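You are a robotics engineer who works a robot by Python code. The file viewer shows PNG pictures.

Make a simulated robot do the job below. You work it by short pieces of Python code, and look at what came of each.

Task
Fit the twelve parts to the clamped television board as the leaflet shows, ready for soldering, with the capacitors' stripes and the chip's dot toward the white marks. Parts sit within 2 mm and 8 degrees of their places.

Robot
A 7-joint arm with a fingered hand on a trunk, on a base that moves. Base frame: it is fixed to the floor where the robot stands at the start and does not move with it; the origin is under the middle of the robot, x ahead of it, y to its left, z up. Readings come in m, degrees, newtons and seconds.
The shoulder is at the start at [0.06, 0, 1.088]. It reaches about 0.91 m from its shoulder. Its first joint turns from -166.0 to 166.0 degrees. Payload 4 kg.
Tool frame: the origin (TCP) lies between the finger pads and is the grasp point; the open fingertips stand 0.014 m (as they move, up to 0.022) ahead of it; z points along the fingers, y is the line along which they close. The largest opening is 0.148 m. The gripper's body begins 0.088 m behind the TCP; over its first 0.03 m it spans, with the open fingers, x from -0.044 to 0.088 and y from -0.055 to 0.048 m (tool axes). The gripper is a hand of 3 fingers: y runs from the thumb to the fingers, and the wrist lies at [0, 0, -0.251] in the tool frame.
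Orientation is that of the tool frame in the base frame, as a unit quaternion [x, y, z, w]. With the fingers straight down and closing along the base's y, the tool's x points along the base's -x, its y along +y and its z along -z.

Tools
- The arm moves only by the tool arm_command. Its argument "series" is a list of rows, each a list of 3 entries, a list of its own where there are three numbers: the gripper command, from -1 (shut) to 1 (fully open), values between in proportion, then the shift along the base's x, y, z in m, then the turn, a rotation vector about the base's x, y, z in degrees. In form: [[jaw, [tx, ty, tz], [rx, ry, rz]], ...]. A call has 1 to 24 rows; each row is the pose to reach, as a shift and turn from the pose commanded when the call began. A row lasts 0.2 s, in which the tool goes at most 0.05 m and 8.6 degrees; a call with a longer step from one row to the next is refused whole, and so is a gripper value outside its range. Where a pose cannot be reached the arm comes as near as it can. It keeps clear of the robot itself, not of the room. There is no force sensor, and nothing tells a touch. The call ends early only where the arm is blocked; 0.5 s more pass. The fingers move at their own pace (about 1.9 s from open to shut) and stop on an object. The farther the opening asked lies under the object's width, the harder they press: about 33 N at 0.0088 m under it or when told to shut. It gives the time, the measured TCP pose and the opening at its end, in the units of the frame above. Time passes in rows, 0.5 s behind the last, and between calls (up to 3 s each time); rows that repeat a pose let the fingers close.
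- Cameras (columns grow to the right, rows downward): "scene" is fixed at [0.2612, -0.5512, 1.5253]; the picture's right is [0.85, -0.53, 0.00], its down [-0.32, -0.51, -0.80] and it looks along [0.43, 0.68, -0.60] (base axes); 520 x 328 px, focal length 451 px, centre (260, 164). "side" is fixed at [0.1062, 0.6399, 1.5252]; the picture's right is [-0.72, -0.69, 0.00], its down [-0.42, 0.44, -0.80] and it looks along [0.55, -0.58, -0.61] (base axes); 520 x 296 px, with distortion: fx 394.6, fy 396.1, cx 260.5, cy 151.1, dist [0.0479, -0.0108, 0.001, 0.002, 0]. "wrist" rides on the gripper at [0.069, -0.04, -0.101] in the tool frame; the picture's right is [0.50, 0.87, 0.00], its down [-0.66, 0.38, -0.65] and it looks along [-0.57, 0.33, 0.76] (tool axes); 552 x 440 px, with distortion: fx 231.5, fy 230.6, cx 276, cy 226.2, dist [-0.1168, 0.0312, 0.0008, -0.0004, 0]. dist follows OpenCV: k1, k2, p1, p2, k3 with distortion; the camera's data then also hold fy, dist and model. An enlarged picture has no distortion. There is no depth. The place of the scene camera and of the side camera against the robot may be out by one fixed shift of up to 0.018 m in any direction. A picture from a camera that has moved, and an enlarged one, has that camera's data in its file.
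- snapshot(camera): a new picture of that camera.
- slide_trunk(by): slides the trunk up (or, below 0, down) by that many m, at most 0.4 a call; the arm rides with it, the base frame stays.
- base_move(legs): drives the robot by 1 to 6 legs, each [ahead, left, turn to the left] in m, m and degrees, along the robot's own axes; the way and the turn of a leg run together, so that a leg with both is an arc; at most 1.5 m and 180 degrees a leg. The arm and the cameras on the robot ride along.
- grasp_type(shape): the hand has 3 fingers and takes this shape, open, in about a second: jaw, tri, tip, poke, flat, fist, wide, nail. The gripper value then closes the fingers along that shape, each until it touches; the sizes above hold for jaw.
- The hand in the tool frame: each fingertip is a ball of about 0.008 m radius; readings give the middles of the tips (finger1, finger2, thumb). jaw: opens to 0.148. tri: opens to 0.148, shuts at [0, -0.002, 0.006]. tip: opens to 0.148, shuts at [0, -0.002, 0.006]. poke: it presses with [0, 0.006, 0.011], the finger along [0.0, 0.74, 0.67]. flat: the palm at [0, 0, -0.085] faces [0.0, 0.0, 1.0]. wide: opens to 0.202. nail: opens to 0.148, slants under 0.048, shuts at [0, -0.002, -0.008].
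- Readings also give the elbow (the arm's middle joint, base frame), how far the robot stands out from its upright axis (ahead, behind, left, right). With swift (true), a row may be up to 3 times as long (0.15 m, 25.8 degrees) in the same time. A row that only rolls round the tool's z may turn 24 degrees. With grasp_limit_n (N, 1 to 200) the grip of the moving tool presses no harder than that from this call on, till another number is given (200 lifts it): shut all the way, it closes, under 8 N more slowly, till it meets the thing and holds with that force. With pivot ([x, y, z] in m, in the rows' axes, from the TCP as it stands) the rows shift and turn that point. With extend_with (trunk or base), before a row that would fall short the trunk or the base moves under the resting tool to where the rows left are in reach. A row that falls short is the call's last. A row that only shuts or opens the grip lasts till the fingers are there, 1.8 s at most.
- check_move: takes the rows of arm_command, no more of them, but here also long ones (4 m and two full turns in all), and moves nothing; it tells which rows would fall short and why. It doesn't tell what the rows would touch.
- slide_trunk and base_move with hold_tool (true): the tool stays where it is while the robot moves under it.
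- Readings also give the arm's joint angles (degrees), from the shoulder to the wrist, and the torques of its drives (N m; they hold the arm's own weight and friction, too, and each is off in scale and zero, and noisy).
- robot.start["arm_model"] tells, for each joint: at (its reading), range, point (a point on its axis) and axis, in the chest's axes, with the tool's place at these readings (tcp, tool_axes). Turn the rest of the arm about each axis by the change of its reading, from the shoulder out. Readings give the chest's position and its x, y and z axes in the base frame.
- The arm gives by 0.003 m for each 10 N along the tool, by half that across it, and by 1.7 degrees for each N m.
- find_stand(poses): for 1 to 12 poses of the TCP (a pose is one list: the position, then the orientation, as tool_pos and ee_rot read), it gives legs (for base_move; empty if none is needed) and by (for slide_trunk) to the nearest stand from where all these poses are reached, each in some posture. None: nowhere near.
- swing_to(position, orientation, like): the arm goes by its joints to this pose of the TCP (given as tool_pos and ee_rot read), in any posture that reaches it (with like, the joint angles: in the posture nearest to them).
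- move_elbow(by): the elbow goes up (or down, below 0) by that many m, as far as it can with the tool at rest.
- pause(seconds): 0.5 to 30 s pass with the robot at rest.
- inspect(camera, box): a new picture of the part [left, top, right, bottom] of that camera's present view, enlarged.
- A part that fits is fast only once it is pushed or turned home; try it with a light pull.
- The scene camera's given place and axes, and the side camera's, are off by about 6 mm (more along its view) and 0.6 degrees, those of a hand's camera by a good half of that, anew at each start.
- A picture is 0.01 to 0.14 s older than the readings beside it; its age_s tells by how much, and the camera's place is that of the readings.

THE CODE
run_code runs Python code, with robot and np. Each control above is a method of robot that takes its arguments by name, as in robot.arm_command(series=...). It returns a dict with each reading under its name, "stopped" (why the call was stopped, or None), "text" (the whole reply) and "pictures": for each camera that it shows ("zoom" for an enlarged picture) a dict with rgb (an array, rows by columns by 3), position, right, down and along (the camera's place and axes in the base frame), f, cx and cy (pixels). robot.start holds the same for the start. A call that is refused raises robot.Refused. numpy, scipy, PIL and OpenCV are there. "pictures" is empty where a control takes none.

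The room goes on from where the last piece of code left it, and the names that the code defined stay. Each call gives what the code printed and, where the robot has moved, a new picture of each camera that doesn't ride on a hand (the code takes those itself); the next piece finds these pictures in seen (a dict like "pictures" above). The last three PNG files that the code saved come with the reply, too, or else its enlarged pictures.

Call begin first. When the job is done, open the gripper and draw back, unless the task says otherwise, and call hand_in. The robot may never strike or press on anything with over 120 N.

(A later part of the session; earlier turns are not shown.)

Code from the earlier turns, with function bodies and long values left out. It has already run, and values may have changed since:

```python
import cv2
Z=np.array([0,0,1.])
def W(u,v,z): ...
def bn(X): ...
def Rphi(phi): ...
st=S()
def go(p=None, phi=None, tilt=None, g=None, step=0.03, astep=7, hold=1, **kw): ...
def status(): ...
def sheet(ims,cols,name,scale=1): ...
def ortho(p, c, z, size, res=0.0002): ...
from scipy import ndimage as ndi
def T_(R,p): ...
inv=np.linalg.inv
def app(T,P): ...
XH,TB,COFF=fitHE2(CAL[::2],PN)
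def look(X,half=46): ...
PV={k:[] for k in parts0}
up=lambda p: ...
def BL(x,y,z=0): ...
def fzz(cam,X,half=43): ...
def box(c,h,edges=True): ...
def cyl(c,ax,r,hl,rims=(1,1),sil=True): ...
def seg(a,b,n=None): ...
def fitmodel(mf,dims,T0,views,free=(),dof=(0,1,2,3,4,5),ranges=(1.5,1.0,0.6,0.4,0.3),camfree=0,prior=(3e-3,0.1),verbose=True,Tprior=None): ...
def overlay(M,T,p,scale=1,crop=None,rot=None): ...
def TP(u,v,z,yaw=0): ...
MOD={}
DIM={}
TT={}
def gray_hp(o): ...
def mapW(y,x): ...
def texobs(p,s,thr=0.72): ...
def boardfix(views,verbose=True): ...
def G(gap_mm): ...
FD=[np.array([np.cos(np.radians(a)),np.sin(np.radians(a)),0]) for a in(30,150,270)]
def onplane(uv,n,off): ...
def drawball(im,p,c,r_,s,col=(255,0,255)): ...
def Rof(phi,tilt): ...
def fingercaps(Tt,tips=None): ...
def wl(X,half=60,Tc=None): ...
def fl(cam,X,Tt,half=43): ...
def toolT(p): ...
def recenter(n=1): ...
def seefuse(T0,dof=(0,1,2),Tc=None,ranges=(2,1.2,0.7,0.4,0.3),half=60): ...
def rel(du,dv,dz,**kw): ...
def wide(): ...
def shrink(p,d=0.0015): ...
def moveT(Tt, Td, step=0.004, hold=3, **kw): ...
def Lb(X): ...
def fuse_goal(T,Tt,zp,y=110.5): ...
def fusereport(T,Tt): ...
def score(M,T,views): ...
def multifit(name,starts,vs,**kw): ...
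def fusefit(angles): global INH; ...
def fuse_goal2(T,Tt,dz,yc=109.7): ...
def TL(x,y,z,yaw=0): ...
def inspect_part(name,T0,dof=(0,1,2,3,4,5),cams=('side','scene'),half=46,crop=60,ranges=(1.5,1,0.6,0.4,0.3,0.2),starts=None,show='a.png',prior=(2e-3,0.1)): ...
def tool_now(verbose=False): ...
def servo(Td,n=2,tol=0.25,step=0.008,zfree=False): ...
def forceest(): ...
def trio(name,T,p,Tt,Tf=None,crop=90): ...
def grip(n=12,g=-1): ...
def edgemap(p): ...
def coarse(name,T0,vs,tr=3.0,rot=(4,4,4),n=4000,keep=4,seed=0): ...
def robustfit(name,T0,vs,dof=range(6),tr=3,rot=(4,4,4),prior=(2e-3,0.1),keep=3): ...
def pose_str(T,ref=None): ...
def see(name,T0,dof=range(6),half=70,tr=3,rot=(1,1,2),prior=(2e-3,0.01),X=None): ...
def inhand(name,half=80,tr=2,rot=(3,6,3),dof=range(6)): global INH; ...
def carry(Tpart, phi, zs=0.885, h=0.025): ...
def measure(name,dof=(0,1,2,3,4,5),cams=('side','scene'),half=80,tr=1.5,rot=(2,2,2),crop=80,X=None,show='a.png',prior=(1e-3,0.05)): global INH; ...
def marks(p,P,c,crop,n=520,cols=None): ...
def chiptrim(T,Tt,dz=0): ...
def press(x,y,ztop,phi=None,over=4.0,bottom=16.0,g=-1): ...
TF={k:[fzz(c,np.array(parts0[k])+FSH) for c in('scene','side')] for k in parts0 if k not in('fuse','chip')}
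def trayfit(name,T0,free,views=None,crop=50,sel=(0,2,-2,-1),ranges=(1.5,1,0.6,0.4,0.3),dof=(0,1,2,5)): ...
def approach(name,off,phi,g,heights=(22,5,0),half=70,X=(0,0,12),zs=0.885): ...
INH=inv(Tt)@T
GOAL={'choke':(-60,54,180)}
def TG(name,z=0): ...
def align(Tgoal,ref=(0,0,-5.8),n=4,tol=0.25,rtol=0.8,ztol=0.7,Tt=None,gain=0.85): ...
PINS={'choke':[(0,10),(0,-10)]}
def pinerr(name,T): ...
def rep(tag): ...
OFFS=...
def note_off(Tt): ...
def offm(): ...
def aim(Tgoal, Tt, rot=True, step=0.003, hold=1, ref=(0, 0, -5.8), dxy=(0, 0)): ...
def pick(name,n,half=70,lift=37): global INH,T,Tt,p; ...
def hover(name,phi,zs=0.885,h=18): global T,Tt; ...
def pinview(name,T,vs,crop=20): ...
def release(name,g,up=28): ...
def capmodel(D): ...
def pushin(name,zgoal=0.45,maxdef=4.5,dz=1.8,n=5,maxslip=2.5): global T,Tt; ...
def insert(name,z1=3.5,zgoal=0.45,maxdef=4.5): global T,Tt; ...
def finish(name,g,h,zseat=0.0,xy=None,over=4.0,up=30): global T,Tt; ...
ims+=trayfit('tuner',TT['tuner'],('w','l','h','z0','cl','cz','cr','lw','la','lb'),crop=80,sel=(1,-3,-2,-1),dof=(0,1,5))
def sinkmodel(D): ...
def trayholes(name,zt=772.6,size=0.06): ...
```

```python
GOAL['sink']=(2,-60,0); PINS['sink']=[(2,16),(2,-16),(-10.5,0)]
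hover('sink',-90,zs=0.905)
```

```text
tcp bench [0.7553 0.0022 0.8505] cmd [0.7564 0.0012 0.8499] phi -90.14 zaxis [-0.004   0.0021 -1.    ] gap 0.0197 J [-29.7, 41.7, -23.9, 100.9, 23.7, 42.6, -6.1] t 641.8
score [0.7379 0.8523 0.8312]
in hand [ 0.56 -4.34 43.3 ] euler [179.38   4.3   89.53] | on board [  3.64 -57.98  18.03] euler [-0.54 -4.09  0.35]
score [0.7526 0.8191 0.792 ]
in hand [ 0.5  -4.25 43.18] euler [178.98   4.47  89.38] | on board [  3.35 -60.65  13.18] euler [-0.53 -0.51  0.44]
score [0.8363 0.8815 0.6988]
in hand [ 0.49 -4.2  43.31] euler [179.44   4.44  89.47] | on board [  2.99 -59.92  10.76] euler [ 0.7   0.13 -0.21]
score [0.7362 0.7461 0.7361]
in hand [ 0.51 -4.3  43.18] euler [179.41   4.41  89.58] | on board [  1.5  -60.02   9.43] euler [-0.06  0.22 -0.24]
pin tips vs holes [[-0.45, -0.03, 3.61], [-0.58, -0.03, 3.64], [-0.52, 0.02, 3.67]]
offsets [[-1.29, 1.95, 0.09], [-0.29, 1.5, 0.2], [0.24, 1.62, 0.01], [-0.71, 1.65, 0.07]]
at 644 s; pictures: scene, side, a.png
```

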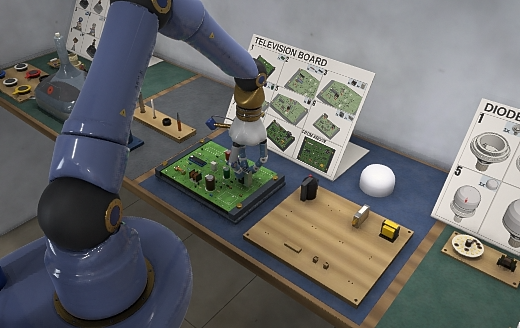

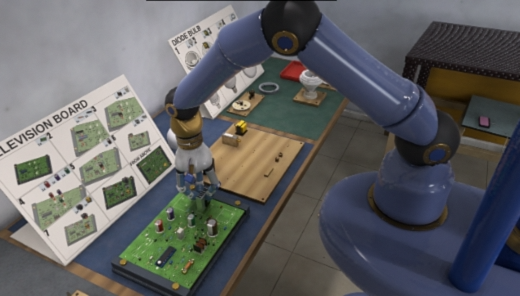

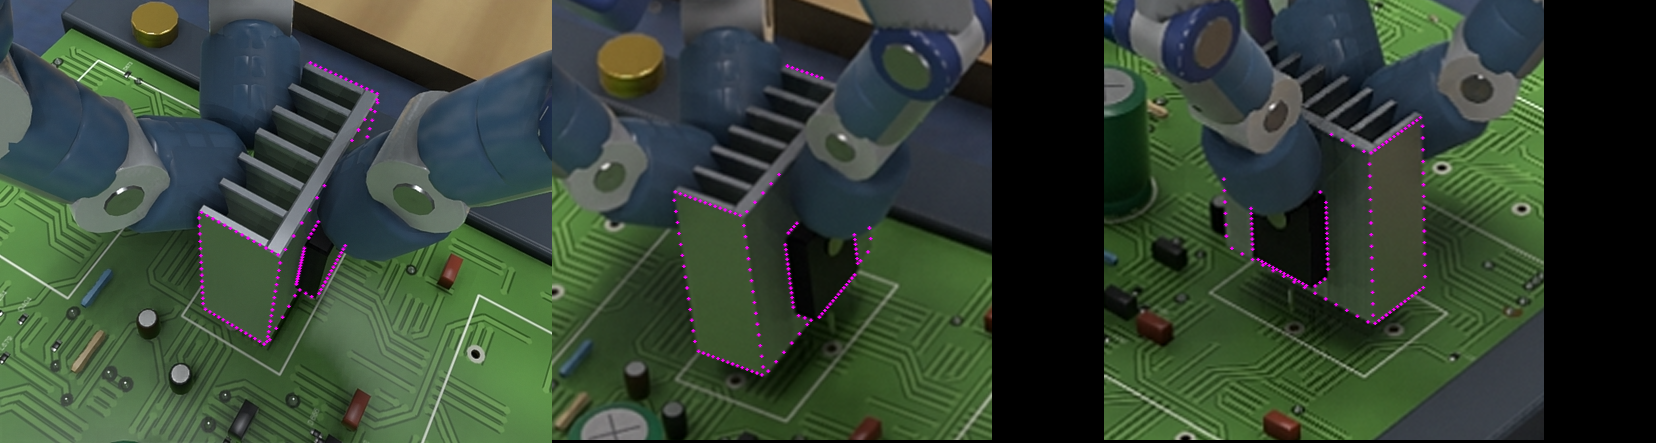

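```python
ok=insert('sink')
```

```text
score [0.7369 0.7968 0.7542]
in hand [ 0.83 -4.27 43.19] euler [179.73   4.42  89.52] | on board [  2.03 -60.57   2.88] euler [ 0.3   0.24 -0.25]
pin tips vs holes [[0.07, -0.55, -2.84], [-0.07, -0.55, -3.01], [0.0, -0.49, -2.87]]
off [-0.52  0.75 -0.52]
score [0.7418 0.8031 0.7093]
in hand [ 0.64 -4.3  43.17] euler [179.23   4.42  89.5 ] | on board [  2.09 -60.64   1.32] euler [-0.19  0.23 -0.21]
off [-0.43  0.87 -0.31]
score [0.7795 0.7341 0.7362]
in hand [ 1.12 -4.   43.03] euler [-179.75    4.86   90.11] | on board [  1.65 -60.66   0.15] euler [ 0.77 -0.2  -0.82]
off [-1.18  0.38  0.21]
pin tips vs holes [[-0.1, -0.61, -5.42], [-0.56, -0.6, -5.85], [-0.33, -0.43, -5.68]]
at 647 s; pictures: scene, side, a.png
```

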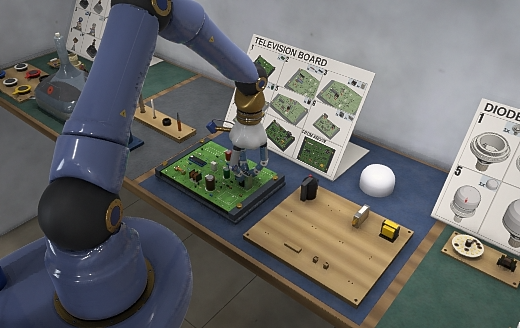

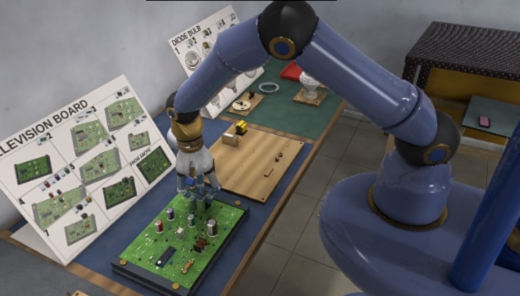

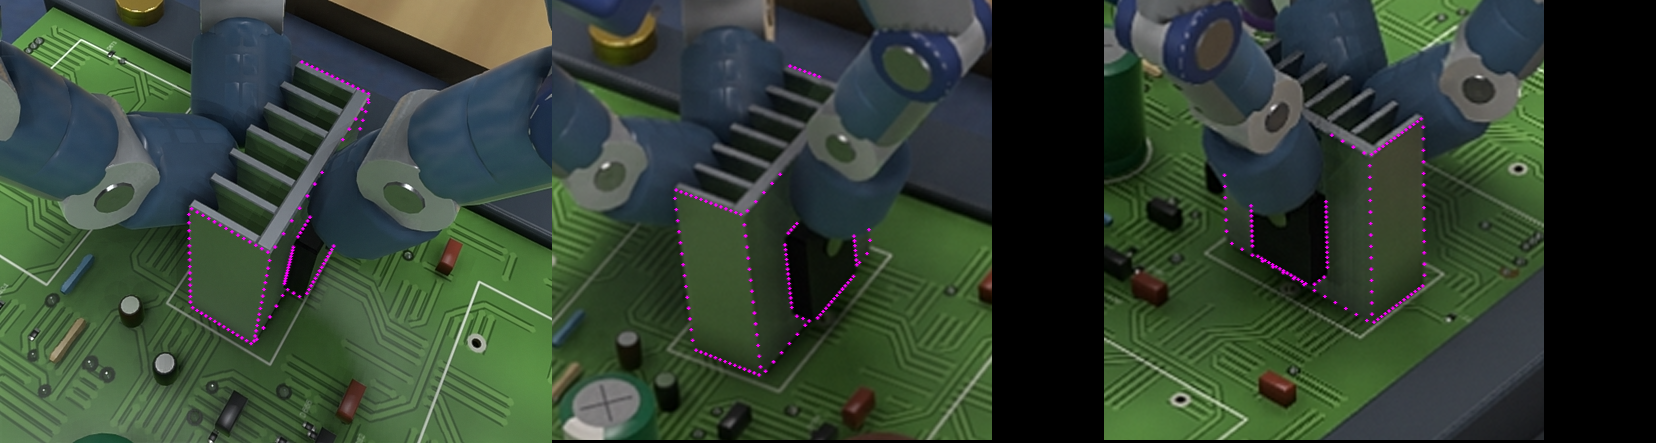

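```python
finish('sink',G(40),44,over=3.5,xy=(1.5,-60.5))
```

```text
pressed: tool [  1.36 -59.62  60.54] wanted z 56.9 tips [5.9 5.5 5.8]
boardfix n 277 err 0.034 tool shift mm [ 0.53  0.22 -0.92] rot [ 0.03 -0.09 -0.02]
score [0.7586 0.7518 0.6927]
sink on board [  2.05 -60.01  -0.09] euler [ 0.01 -0.06 -0.86]
at 660 s; pictures: scene, side, a.png
```

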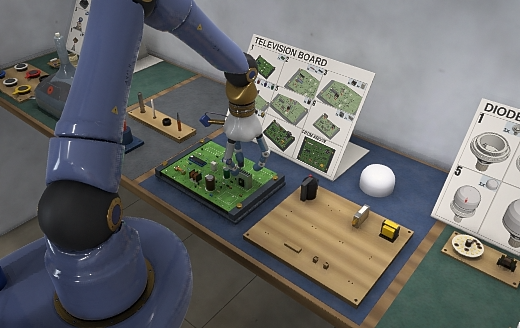

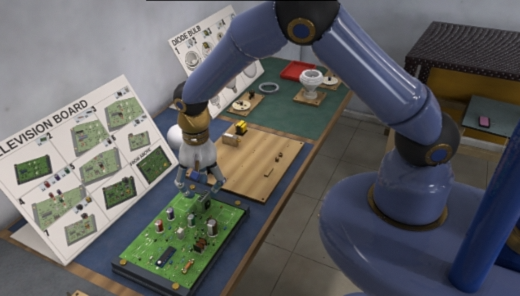

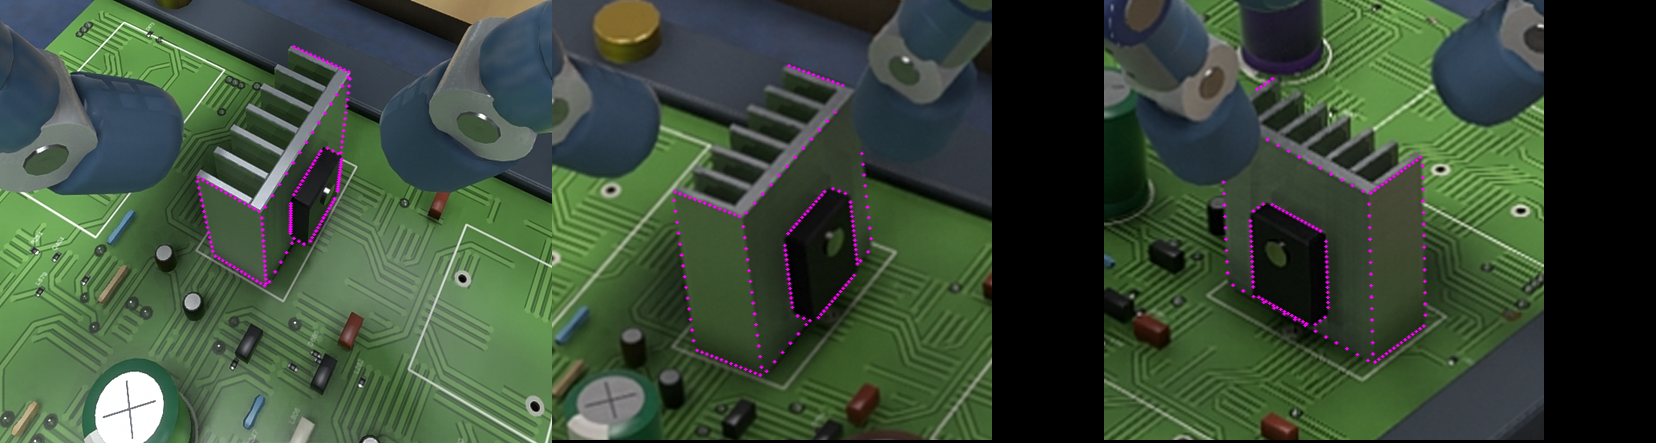

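```python
MOD['tuner']=lambda D:[box((0,0,(D['h']+D['z0'])/2),(D['w']/2,D['l']/2,(D['h']-D['z0'])/2),'sil'),cyl((0,D['l']/2+D['cl']/2,D['cz']),1,D['cr'],D['cl']/2,(0,1),True)]+[seg(a+(D['lh'],),b+(D['lh'],),(0,0,1)) for a,b in [((D['lw'],D['la']),(D['lw'],D['lb'])),((-D['lw'],D['la']),(-D['lw'],D['lb'])),((-D['lw'],D['la']),(D['lw'],D['la'])),((-D['lw'],D['lb']),(D['lw'],D['lb']))]]
DIM['tuner'].update(h=35.5,lh=36.1,z0=0.6,w=13.9,l=51.6)
go(np.r_[st.p[:2],0.91],step=0.02,hold=0)
TF['tuner']=[fzz(c,app(TT['tuner'],np.array([0,0,0.02]))) for c in('scene','side')]
ims=trayfit('tuner',TT['tuner'],('w','l','h','z0','cl','cz','cr','lw','la','lb','lh'),crop=80,sel=(1,-3,-2,-1),dof=(0,1,5)); sheet(ims,4,'b.png')
MK=dict(half=100,X=(0,4,17),crop=95)
T,p,Tt=approach('tuner',(0,-5.3,6+27.5),0,G(41),half=100,X=(0,4,18),zs=0.90)
```

```text
fit n [196, 201, 170, 152, 189, 134, 188, 198, 193] med 0.53 pos [ 836.88 -287.31  772.6 ] rot [ 0.    0.   90.05] sig [0.04 0.06 0.44] {'w': np.float64(13.9), 'l': np.float64(52.02), 'h': np.float64(35.01), 'z0': np.float64(0.29), 'cl': np.float64(11.97), 'cz': np.float64(25.05), 'cr': np.float64(4.59), 'lw': np.float64(4.52), 'la': np.float64(10.02), 'lb': np.float64(-18.03), 'lh': np.float64(36.25)}
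score [0.7075]
tuner world [ 836.63 -287.89  773.03] euler [ 0.    0.   90.05] | in tool [ 0.35 -5.95 55.25]
score [0.7304]
tuner world [ 836.14 -286.76  773.13] euler [ 0.    0.   90.05] | in tool [-1.84 -6.22 39.15]
score [0.6882]
tuner world [ 835.72 -287.11  771.96] euler [ 0.    0.   90.05] | in tool [ 0.28 -4.57 33.43]
at 669 s; pictures: scene, side, b.png, a.png
```

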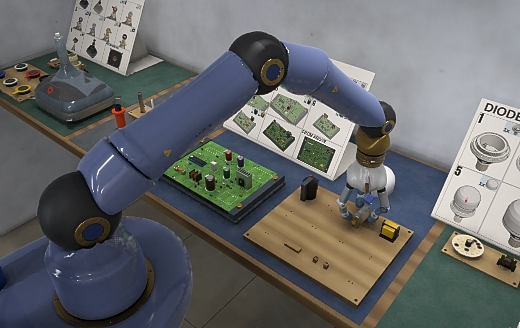

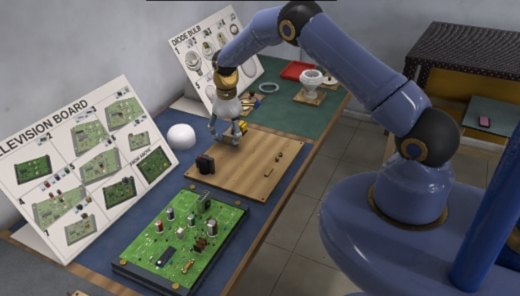

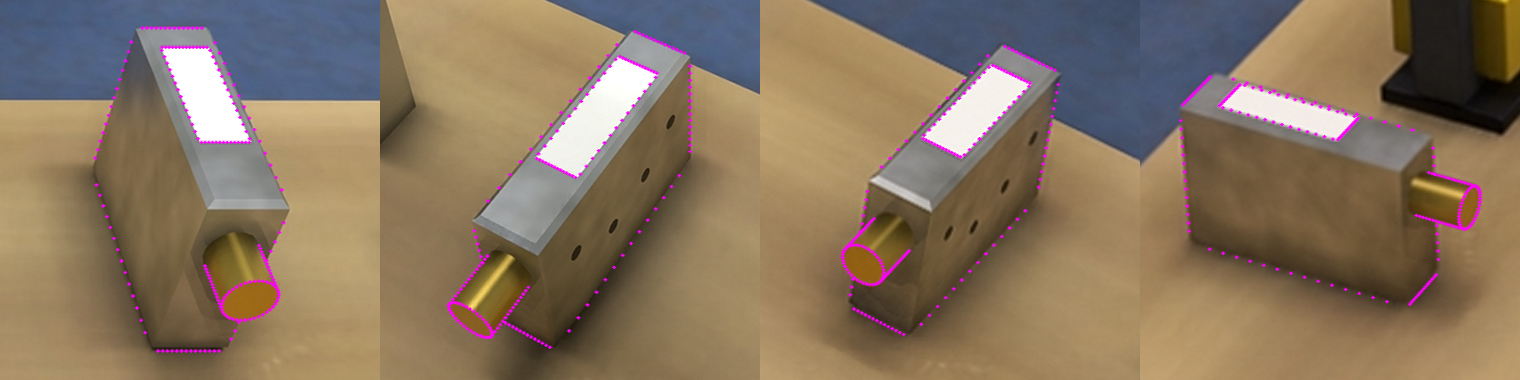

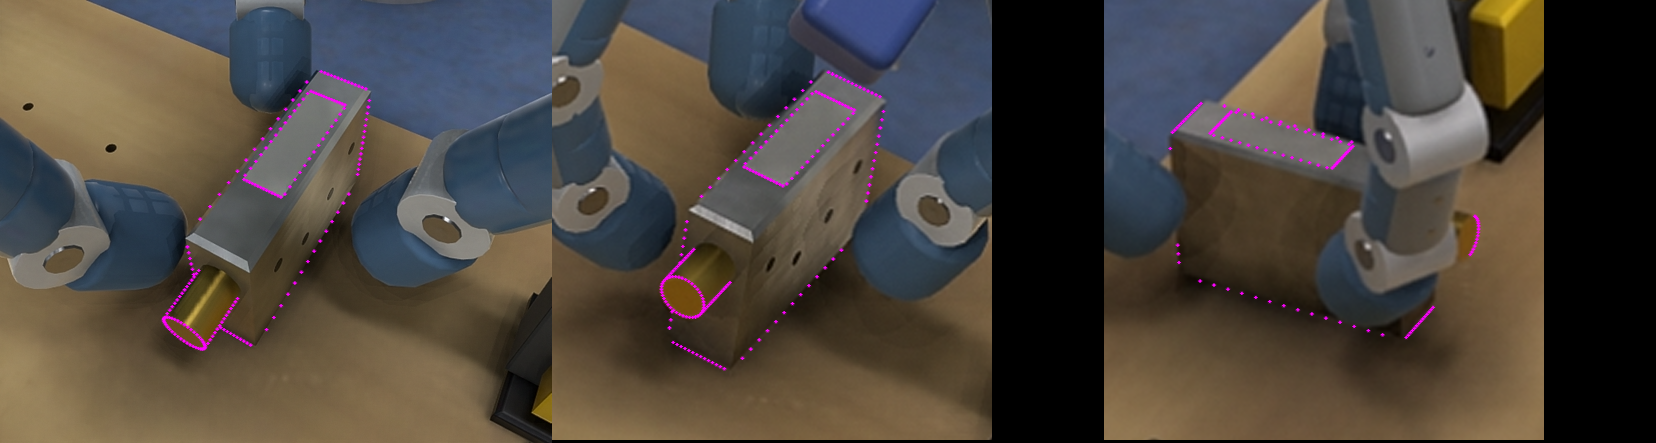

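```python
pick('tuner',5,half=100,lift=45); trayholes('tuner')
```

```text
[ 0.28 -4.57 33.43] euler [-179.78   -0.33   90.19]
gap 0.0186 [  8.1   6.9   3.6  -9.1   6.4   4.    0.3 -19.2   5.4]
score [0.7125]
in hand [ 0.16 -4.   32.2 ] euler [-179.78    4.3    90.05] tips [  8.1   6.9   3.6  -9.1   6.4   4.    0.3 -19.2   5.4]
score [0.7723]
in hand [ 0.17 -3.74 32.59] euler [-179.18    5.31   90.65] tips [  8.1   6.9   3.6  -9.1   6.8   4.3   0.3 -19.2   5.4]
scene [[0.02, -23.01], [0.03, -11.94], [0.05, 23.05]]
side [[0.01, -23.1], [0.02, -12.12], [0.03, 22.88]]
at 675 s; pictures: scene, side, a.png, b.png
```

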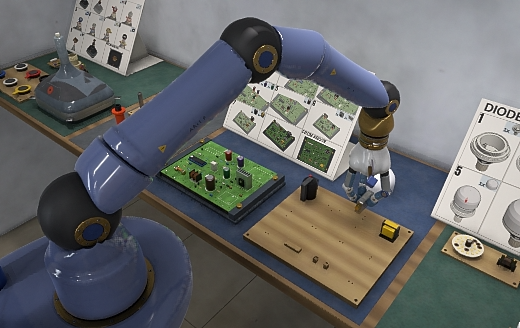

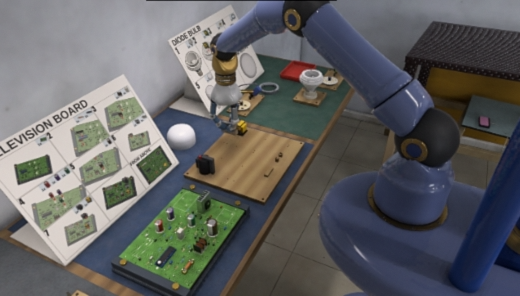

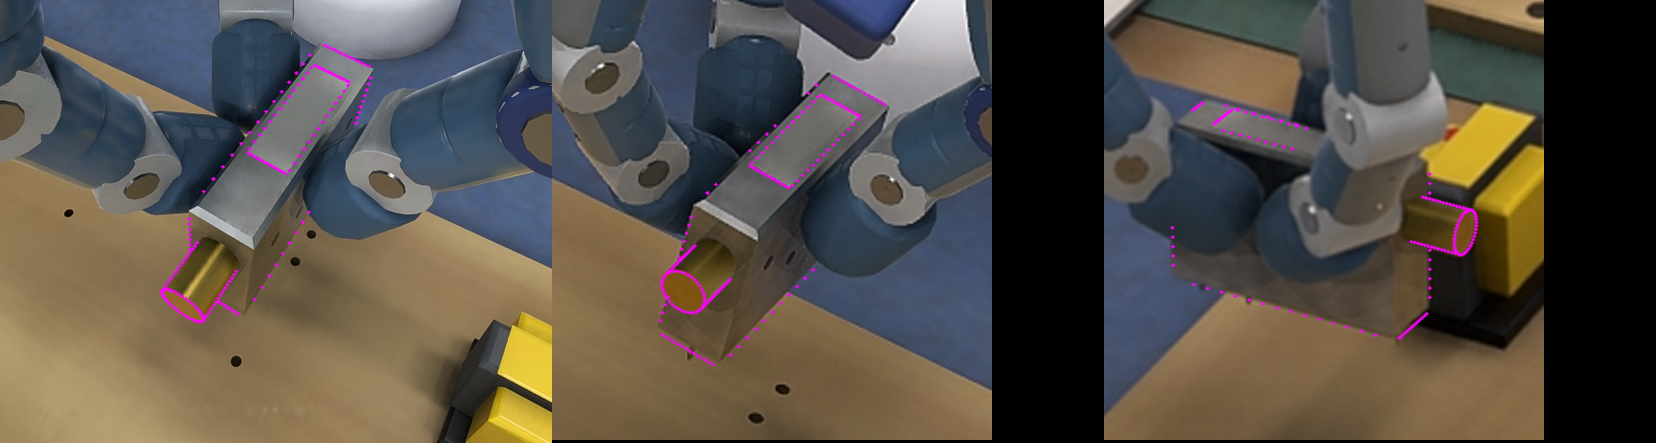

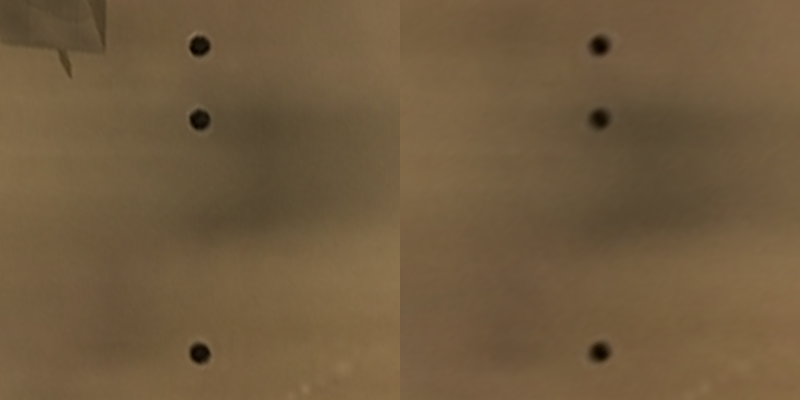

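```python
GOAL['tuner']=(62,108,0); PINS['tuner']=[(0,23),(0,-12),(0,-23)]
hover('tuner',-90,zs=0.90)
```

```text
tcp bench [0.8144 0.171  0.8389] cmd [0.8156 0.1701 0.8388] phi -89.73 zaxis [ 0.0053  0.0063 -1.    ] gap 0.0176 J [-40.0, 58.6, -24.3, 68.3, 24.6, 57.4, 13.2] t 683.3
score [0.8363 0.6768 0.6735]
in hand [-0.06 -4.01 32.62] euler [-179.8     5.03   89.82] | on board [ 63.56 110.1   18.03] euler [ 0.48 -5.47  0.38]
score [0.822  0.5943 0.6676]
in hand [ 0.26 -3.91 32.39] euler [-179.43    5.29   89.85] | on board [ 61.79 108.3   12.97] euler [ 0.06 -0.07 -0.04]
score [0.8385 0.6105 0.6917]
in hand [ 0.15 -3.9  32.47] euler [-179.57    5.3    89.66] | on board [ 62.45 108.18  10.24] euler [-0.01 -0.14  0.15]
score [0.8444 0.6072 0.7349]
in hand [ 0.06 -3.95 32.51] euler [-179.72    5.24   89.71] | on board [ 63.28 107.55   8.54] euler [-0.16 -0.01 -0.4 ]
pin tips vs holes [[1.44, -0.47, 2.67], [1.2, -0.46, 2.77], [1.12, -0.46, 2.8]]
offsets [[-1.42, 1.68, 0.58], [-1.64, 1.84, 0.31], [-1.16, 1.98, -0.22], [-0.12, 1.43, -0.5]]
at 685 s; pictures: scene, side, a.png
```

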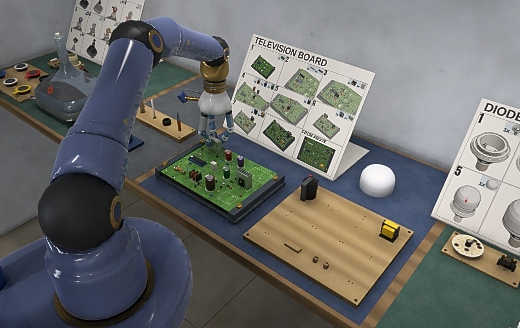

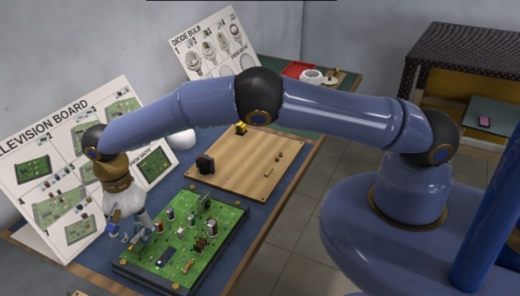

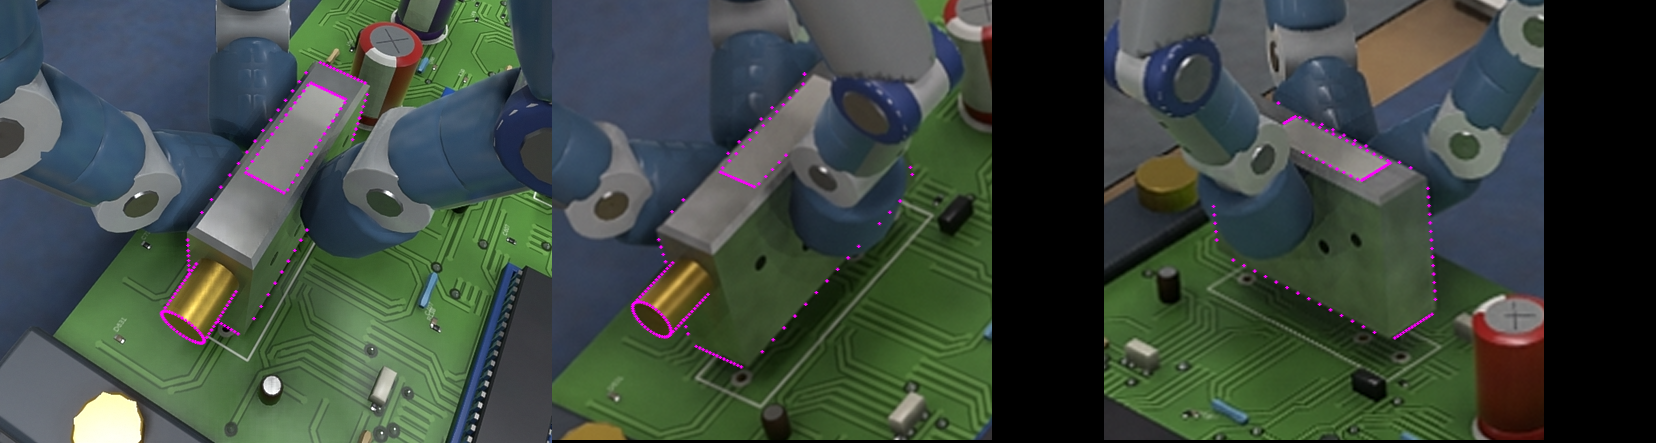

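```python
OFFS.append(np.array([-0.7,1.6,0]))
ok=insert('tuner')
```

```text
score [0.8107 0.6143 0.7502]
in hand [ 0.52 -3.82 32.28] euler [-178.85    5.7    89.58] | on board [ 61.99 108.15   3.57] euler [ 0.74 -0.46 -0.26]
pin tips vs holes [[0.13, 0.23, -1.94], [-0.02, 0.23, -2.39], [-0.07, 0.23, -2.53]]
off [-1.17  1.38 -0.12]
score [0.8192 0.6271 0.697 ]
in hand [ 0.13 -3.82 32.46] euler [-179.41    5.54   89.84] | on board [ 62.41 107.58   1.52] euler [ 0.16 -0.33 -0.51]
off [-0.73  1.2  -0.18]
score [0.8199 0.6083 0.7271]
in hand [-0.02 -3.81 32.61] euler [-179.49    5.4    89.99] | on board [ 62.54 107.63  -0.03] euler [ 0.08 -0.21 -0.67]
off [-0.61  1.39  0.22]
pin tips vs holes [[0.82, -0.37, -5.8], [0.42, -0.36, -5.84], [0.29, -0.36, -5.86]]
at 689 s; pictures: scene, side, a.png
```

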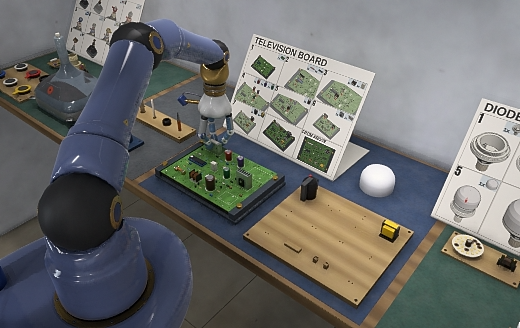

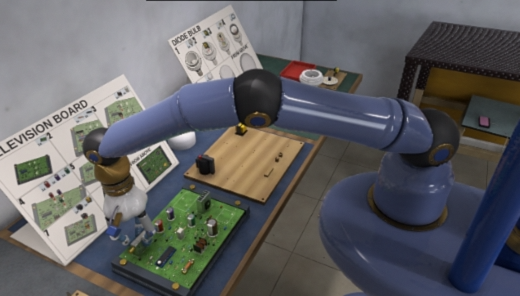

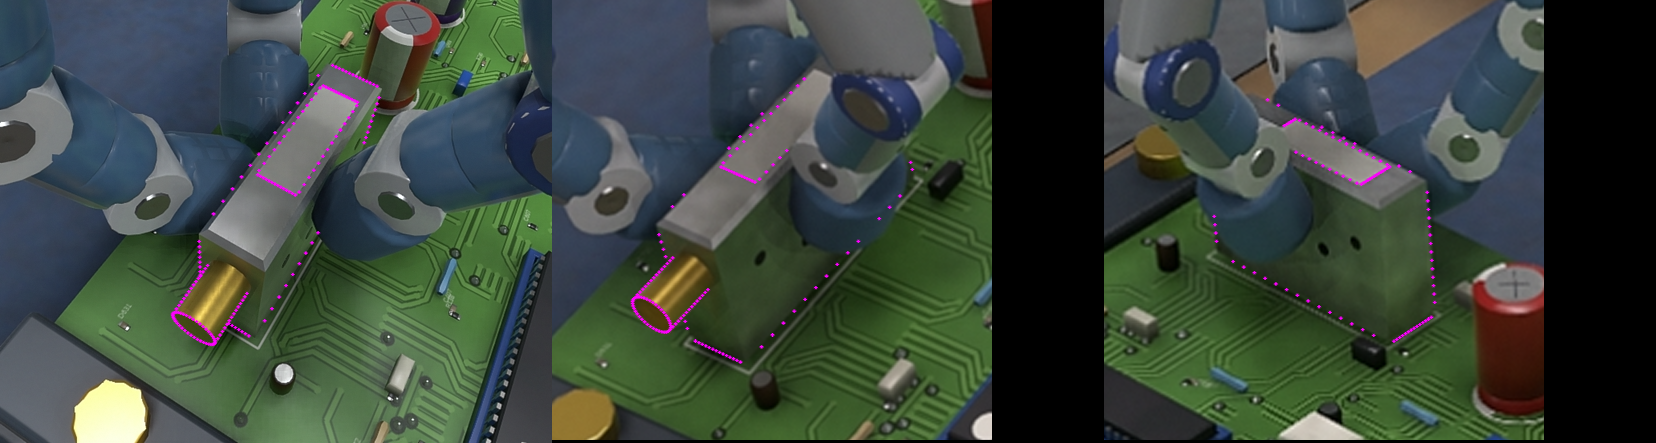

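```python
finish('tuner',G(38),36.1,over=3.5,xy=(62.3,107.8))
go(np.r_[st.p[:2],0.92],step=0.02,hold=0); go(W(0.70,0.2,0.93),hold=2)
TF.update({k:[fzz(c,app(TT[k],np.array([0,0,0.02]))) for c in('scene','side')] for k in('yellow','fly')})
def flymodel(D):
    cw,c0,c1,c2,ch,cz=D['cw']/2,D['c0'],D['c1'],D['c2'],D['ch'],D['cz']
    M=[cyl((0,0,(D['z0']+D['h'])/2),2,D['r'],(D['h']-D['z0'])/2,('sil','sil'),True),
       box((0,(c0+c1)/2,(cz+ch)/2),(cw,(c1-c0)/2,(ch-cz)/2),False),box((0,(c1+c2)/2,ch-2.5),(cw,(c1-c2)/2,2.5),False),
       cyl((D['kx'],D['ky'],D['kz']-2),2,D['kr'],2,(0,1),False),box((0,-20,27),(10,4,14),False),cyl((0,0,D['h']+2),2,15,2.2,(0,0),False)]
    for s in(-1,1):
        M+=[seg((s*cw,c1,cz+1),(s*cw,c1,ch-1)),seg((s*cw,c0,cz+1),(s*cw,c0,ch-8)),seg((s*cw,c2+1,ch),(s*cw,c1-1,ch)),seg((s*cw,c0+1,cz),(s*cw,c1-1,cz))]
    M+=[seg((-cw+1,c1,ch),(cw-1,c1,ch)),seg((-cw+1,c2,ch),(cw-1,c2,ch)),seg((-cw+1,c1,cz),(cw-1,c1,cz))]
    return M
MOD['fly']=flymodel
ims=trayfit('fly',TT['fly'],('z0','h','r','c0','c1','c2','cz','ch','cw','kx','ky','kz','kr'),crop=90,sel=(1,4,-2,-1),dof=(0,1,5))
ims+=trayfit('yellow',TT['yellow'],('w','l','b','h','cw','cl','y0','y1','yw','yl','dx','dy','dr','tl'),crop=70,sel=(1,4,-2,-1),dof=(0,1,5)); sheet(ims,4,'b.png')
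```

```text
pressed: tool [ 62.69 108.13  52.49] wanted z 49.0 tips [6.2 4.5 5.7]
boardfix n 191 err 0.041 tool shift mm [-0.29 -0.25 -0.41] rot [ 0.04 -0.07  0.07]
score [0.7765 0.7423 0.7727]
tuner on board [ 61.22 107.83   0.07] euler [-0.25  1.53 -0.04]
fit n [190, 190, 193, 142, 199, 139, 192, 175, 191] med 0.47 pos [ 837.03 -139.29  772.6 ] rot [ 0.    0.   90.01] sig [0.04 0.06 0.83] {'z0': np.float64(2.04), 'h': np.float64(44.16), 'r': np.float64(18.87), 'c0': np.float64(21.46), 'c1': np.float64(30.49), 'c2': np.float64(-5.0), 'cz': np.float64(3.1), 'ch': np.float64(56.2), 'cw': np.float64(12.01), 'kx': np.float64(5.99), 'ky': np.float64(-8.97), 'kz': np.float64(58.04), 'kr': np.float64(2.98)}
fit n [183, 175, 197, 183, 204, 191, 186] med 0.56 pos [ 836.93 -361.31  772.6 ] rot [   0.      0.   -179.71] sig [0.06 0.03 1.34] {'w': np.float64(29.93), 'l': np.float64(35.76), 'b': np.float64(3.78), 'h': np.float64(37.94), 'cw': np.float64(12.5), 'cl': np.float64(37.69), 'y0': np.float64(10.77), 'y1': np.float64(32.61), 'yw': np.float64(27.76), 'yl': np.float64(26.01), 'dx': np.float64(-9.76), 'dy': np.float64(8.21), 'dr': np.float64(3.0), 'tl': np.float64(15.05)}
at 704 s; pictures: scene, side, a.png, b.png
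```

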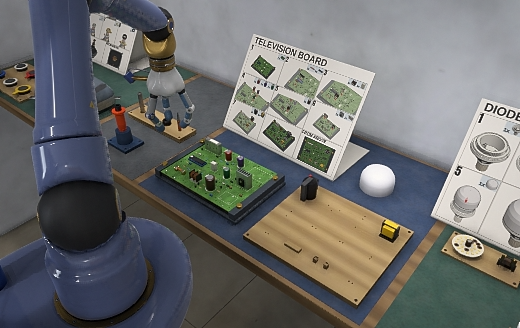

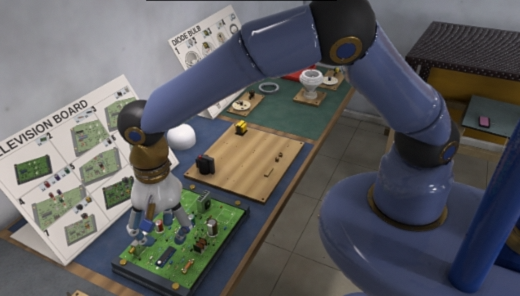

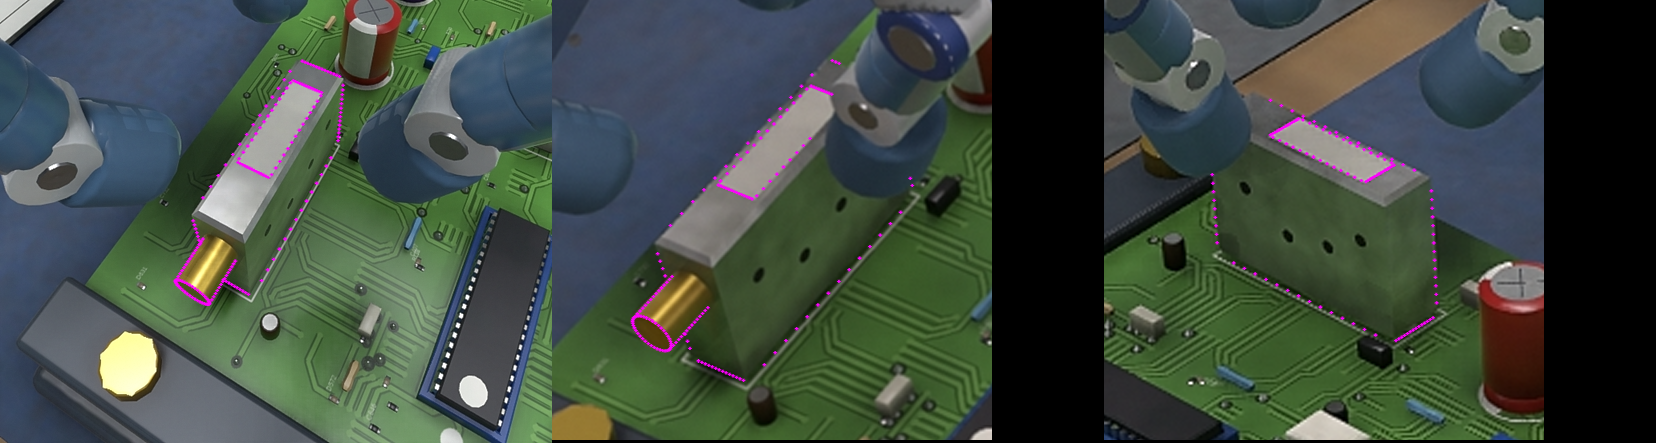

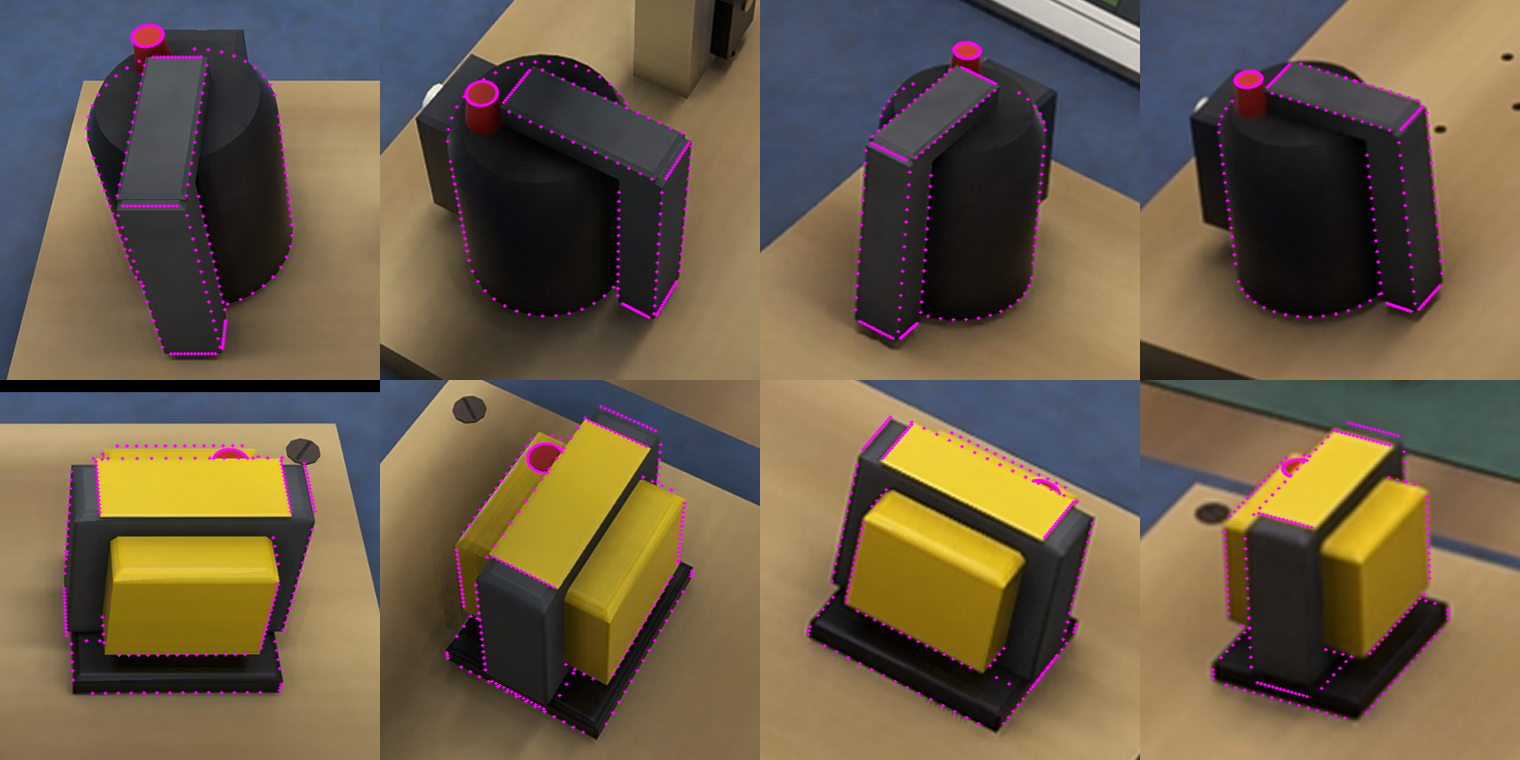

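```python
PLACED={'fuse':TL(-64,110.4,8.4),'chip':TL(-2,108,8.3),'choke':TL(-60,54,0.5),'xtal':TL(0,45.4,1.2),'red':TL(60,48.3,0),'purple':TL(60,3.4,0),'green':TL(0,-0.7,0),'brown':TL(-60,-0.6,0),'sink':TL(2,-60,0),'tuner':TL(61.5,107.8,0)}
def sdf(M,P):
    d=np.full(len(P),1e9)
    for m in M:
        if m['t']=='box': d=np.minimum(d,np.linalg.norm(np.maximum(abs(P-m['c'])-m['h'],0),axis=1))
        elif m['t']=='cyl':
            q=P-m['c']; a=m['ax']; d=np.minimum(d,np.hypot(np.maximum(np.hypot(q[:,(a+1)%3],q[:,(a+2)%3])-m['r'],0),np.maximum(abs(q[:,a])-m['hl']-1,0)))
    return d
def clear(Tt,radii):
    tips=np.array([e*r_*1e-3+Z*0.006 for e,r_ in zip(FD,radii)]); out={}
    for k,Tp in PLACED.items():
        M=MOD[k](DIM[k]); out[k]=round(min((sdf(M,app(inv(Tp),a+np.outer(np.linspace(0,1,12),b-a))*1000)-r_*1000).min() for a,b,r_ in fingercaps(Tt,tips)),1)
    print({k:float(v) for k,v in out.items() if v<25})
Tt_=T_(Rphi(-180),BL(60,-54,45.5)); clear(Tt_,(29,29,32.5)); clear(Tt_,(36,36,36))
Tt_=T_(Rphi(-90),BL(-55.5,-60,32)); clear(Tt_,(25,25,26)); clear(Tt_,(33,33,33))
MK=dict(half=110,X=(0,4,28),crop=110)
T,p,Tt=approach('fly',(0,6,6+39.5),-90,G(62),half=110,X=(0,4,30),zs=0.91,heights=(28,8,0))
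```

```text
{'purple': 8.2, 'sink': 3.0}
{'purple': 5.6, 'sink': -0.8}
{'green': 23.7, 'brown': 11.0, 'sink': 21.4}
{'green': 17.2, 'brown': 10.1, 'sink': 22.2}
score [0.8067]
fly world [ 836.79 -138.62  773.21] euler [ 0.    0.   90.01] | in tool [ 0.39  6.52 73.42]
score [0.7853]
fly world [ 837.8  -138.89  772.86] euler [ 0.    0.   90.01] | in tool [-1.4   6.32 53.35]
score [0.7796]
fly world [ 837.04 -139.44  773.13] euler [ 0.    0.   90.01] | in tool [-0.26  6.06 45.28]
at 712 s; pictures: scene, side, a.png
```

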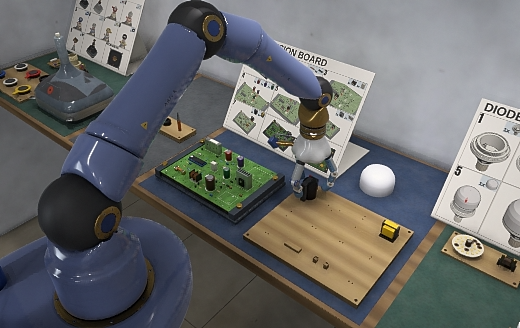

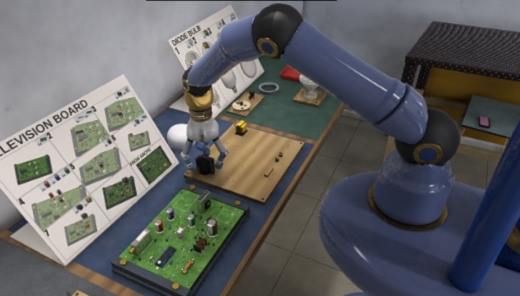

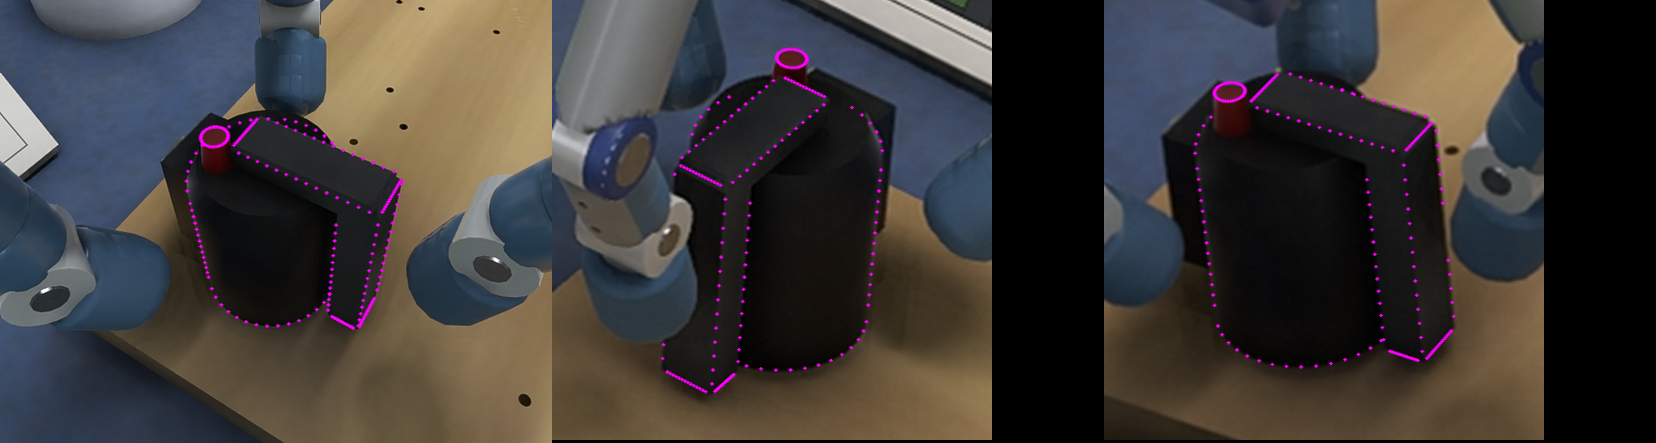

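```python
import inspect as _I
print(GOAL,PINS,DIM.get('fly'),DIM.get('yellow'))
print(MK, OFFS)
status()
```

```text
{'choke': (-60, 54, 180), 'xtal': (0, 46, 0), 'red': (60, 48, 0), 'purple': (60, 3, 0), 'green': (0, 0, 0), 'brown': (-60, 0, 0), 'sink': (2, -60, 0), 'tuner': (62, 108, 0)} {'choke': [(0, 10), (0, -10)], 'xtal': [(0, 4), (0, -4)], 'red': [(0, 3.75), (0, -3.75)], 'purple': [(0, 3.75), (0, -3.75)], 'green': [(0, 3.75), (0, -3.75)], 'brown': [(0, 5), (0, -5)], 'sink': [(2, 16), (2, -16), (-10.5, 0)], 'tuner': [(0, 23), (0, -12), (0, -23)]} {'z0': 2.0401577186293647, 'h': 44.16156218137274, 'r': 18.87179424651151, 'c0': 21.460672957040217, 'c1': 30.49480909533838, 'c2': -5.0026105707134265, 'cz': 3.098893378446312, 'ch': 56.196745903544596, 'cw': 12.005928296934233, 'kx': 5.994164324027132, 'ky': -8.966877751018496, 'kz': 58.03773860845248, 'kr': 2.9755051468873885, 'by': 20.0, 'bz': 27.0} {'w': 29.926638815926932, 'l': 35.758745493486764, 'b': 3.7760020701736585, 'h': 37.93981038396458, 'cw': 12.504335907859621, 'cl': 37.69258377529886, 'y0': 10.768136336401852, 'y1': 32.60955947034947, 'yw': 27.764110087593224, 'yl': 26.011865391170318, 'dx': -9.763579770871427, 'dy': 8.213312177081674, 'dr': 2.9997597782156054, 'tl': 15.04586265980678}
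{'half': 110, 'X': (0, 4, 28), 'crop': 110} [array([-1.4238,  1.6846,  0.5806]), array([-1.6415,  1.8368,  0.3062]), array([-1.1598,  1.9812, -0.2205]), array([-0.1152,  1.4319, -0.4981]), array([-0.7,  1.6,  0. ])]
tcp bench [ 0.8305 -0.14    0.8172] cmd [ 0.8319 -0.1403  0.8183] phi -89.57 zaxis [ 0.0012 -0.0016 -1.    ] gap 0.0627 J [-10.5, 53.8, -23.7, 83.3, 25.8, 48.2, -21.9] t 711.7
at 712 s; pictures: none, as the robot has not moved
```

```python
pick('fly',10,half=110,lift=60)
trayholes('fly')
status()
```

```text
[-0.26  6.06 45.28] euler [-179.89   -0.01    0.3 ]
gap 0.0424 [ 23.6  13.3   5.2 -23.4  14.5   5.9  -0.5 -30.4   5.2]
score [0.8064]
in hand [-0.12  6.39 44.6 ] euler [179.8   -0.22   0.15] tips [ 23.6  13.3   5.2 -23.4  14.5   5.9  -0.5 -30.4   5.2]
score [0.8049]
in hand [-0.24  6.59 44.79] euler [-179.51   -0.46    0.34] tips [ 22.4  13.4   6.  -23.4  14.5   5.9  -0.3 -28.5   4.8]
scene [[-8.98, -10.86], [12.99, -5.83], [-9.02, 11.15]]
side [[-8.93, -10.97], [13.04, -5.99], [-8.92, 11.06]]
tcp bench [ 0.8314 -0.1404  0.8781] cmd [ 0.8319 -0.1403  0.8783] phi -89.66 zaxis [ 0.0016  0.0012 -1.    ] gap 0.0421 J [-12.7, 48.3, -27.3, 82.8, 24.8, 54.9, -21.1] t 718.6
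at 719 s; pictures: scene, side, a.png, b.png
```

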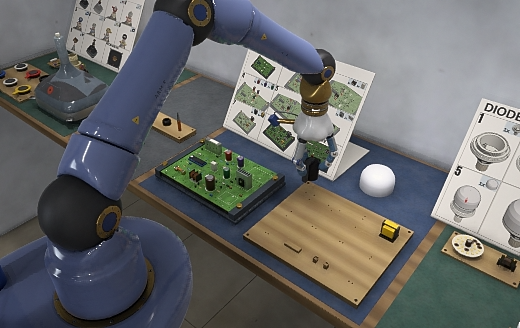

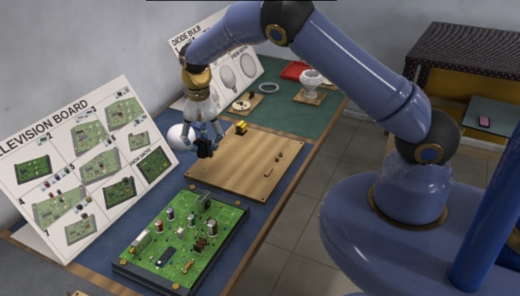

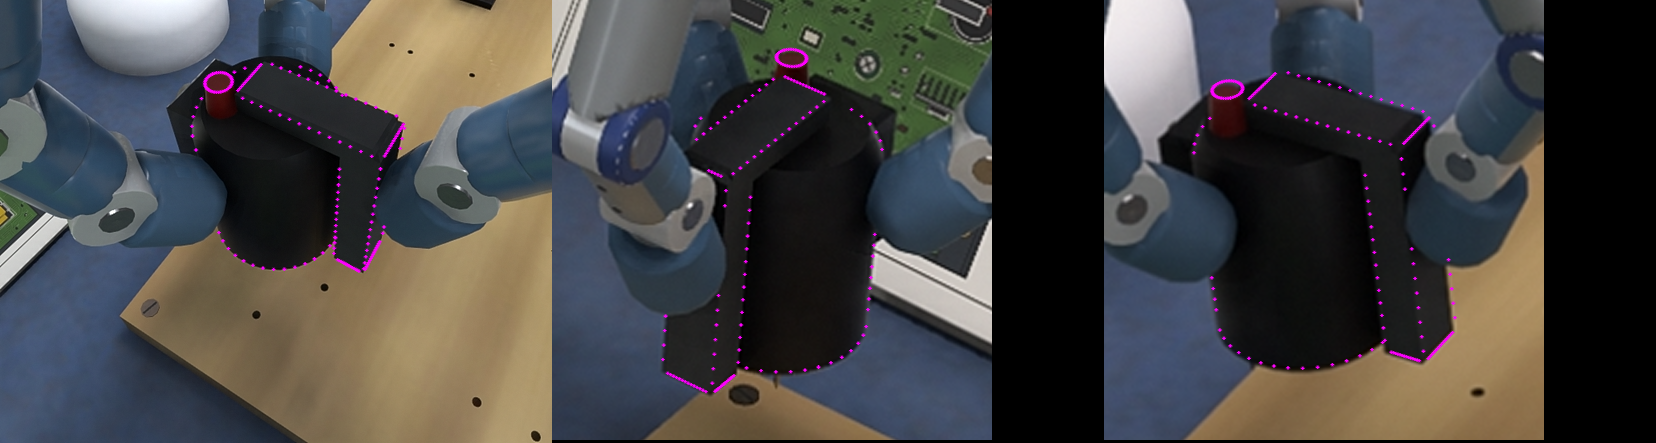

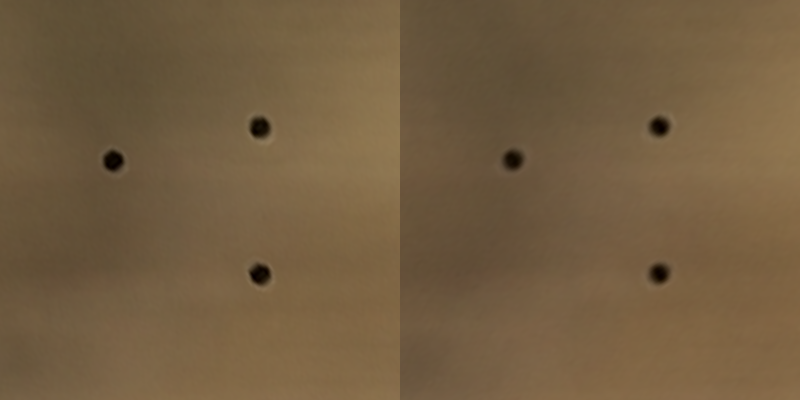

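```python
GOAL['fly']=(60,-60,0); PINS['fly']=[(13,-6),(-9,11),(-9,-11)]
print(pose_str(TT['fly'],TB))
Tg=TG('fly')@inv(INH); print('tool at goal',Lb(Tg[:3,3]), (Tg[:3,:3].T@Rphi(-180)).round(2))
clear(Tg,[27,27,30])
```

```text
[  90.07 -201.09  -16.05] euler [ 0.  0. 90.]
tool at goal [ 59.8352 -53.0259  44.7338] [[ 1.   -0.01 -0.01]
 [ 0.01  1.   -0.01]
 [ 0.01  0.01  1.  ]]
{'purple': 8.9, 'sink': 3.7}
at 719 s; pictures: none, as the robot has not moved
```

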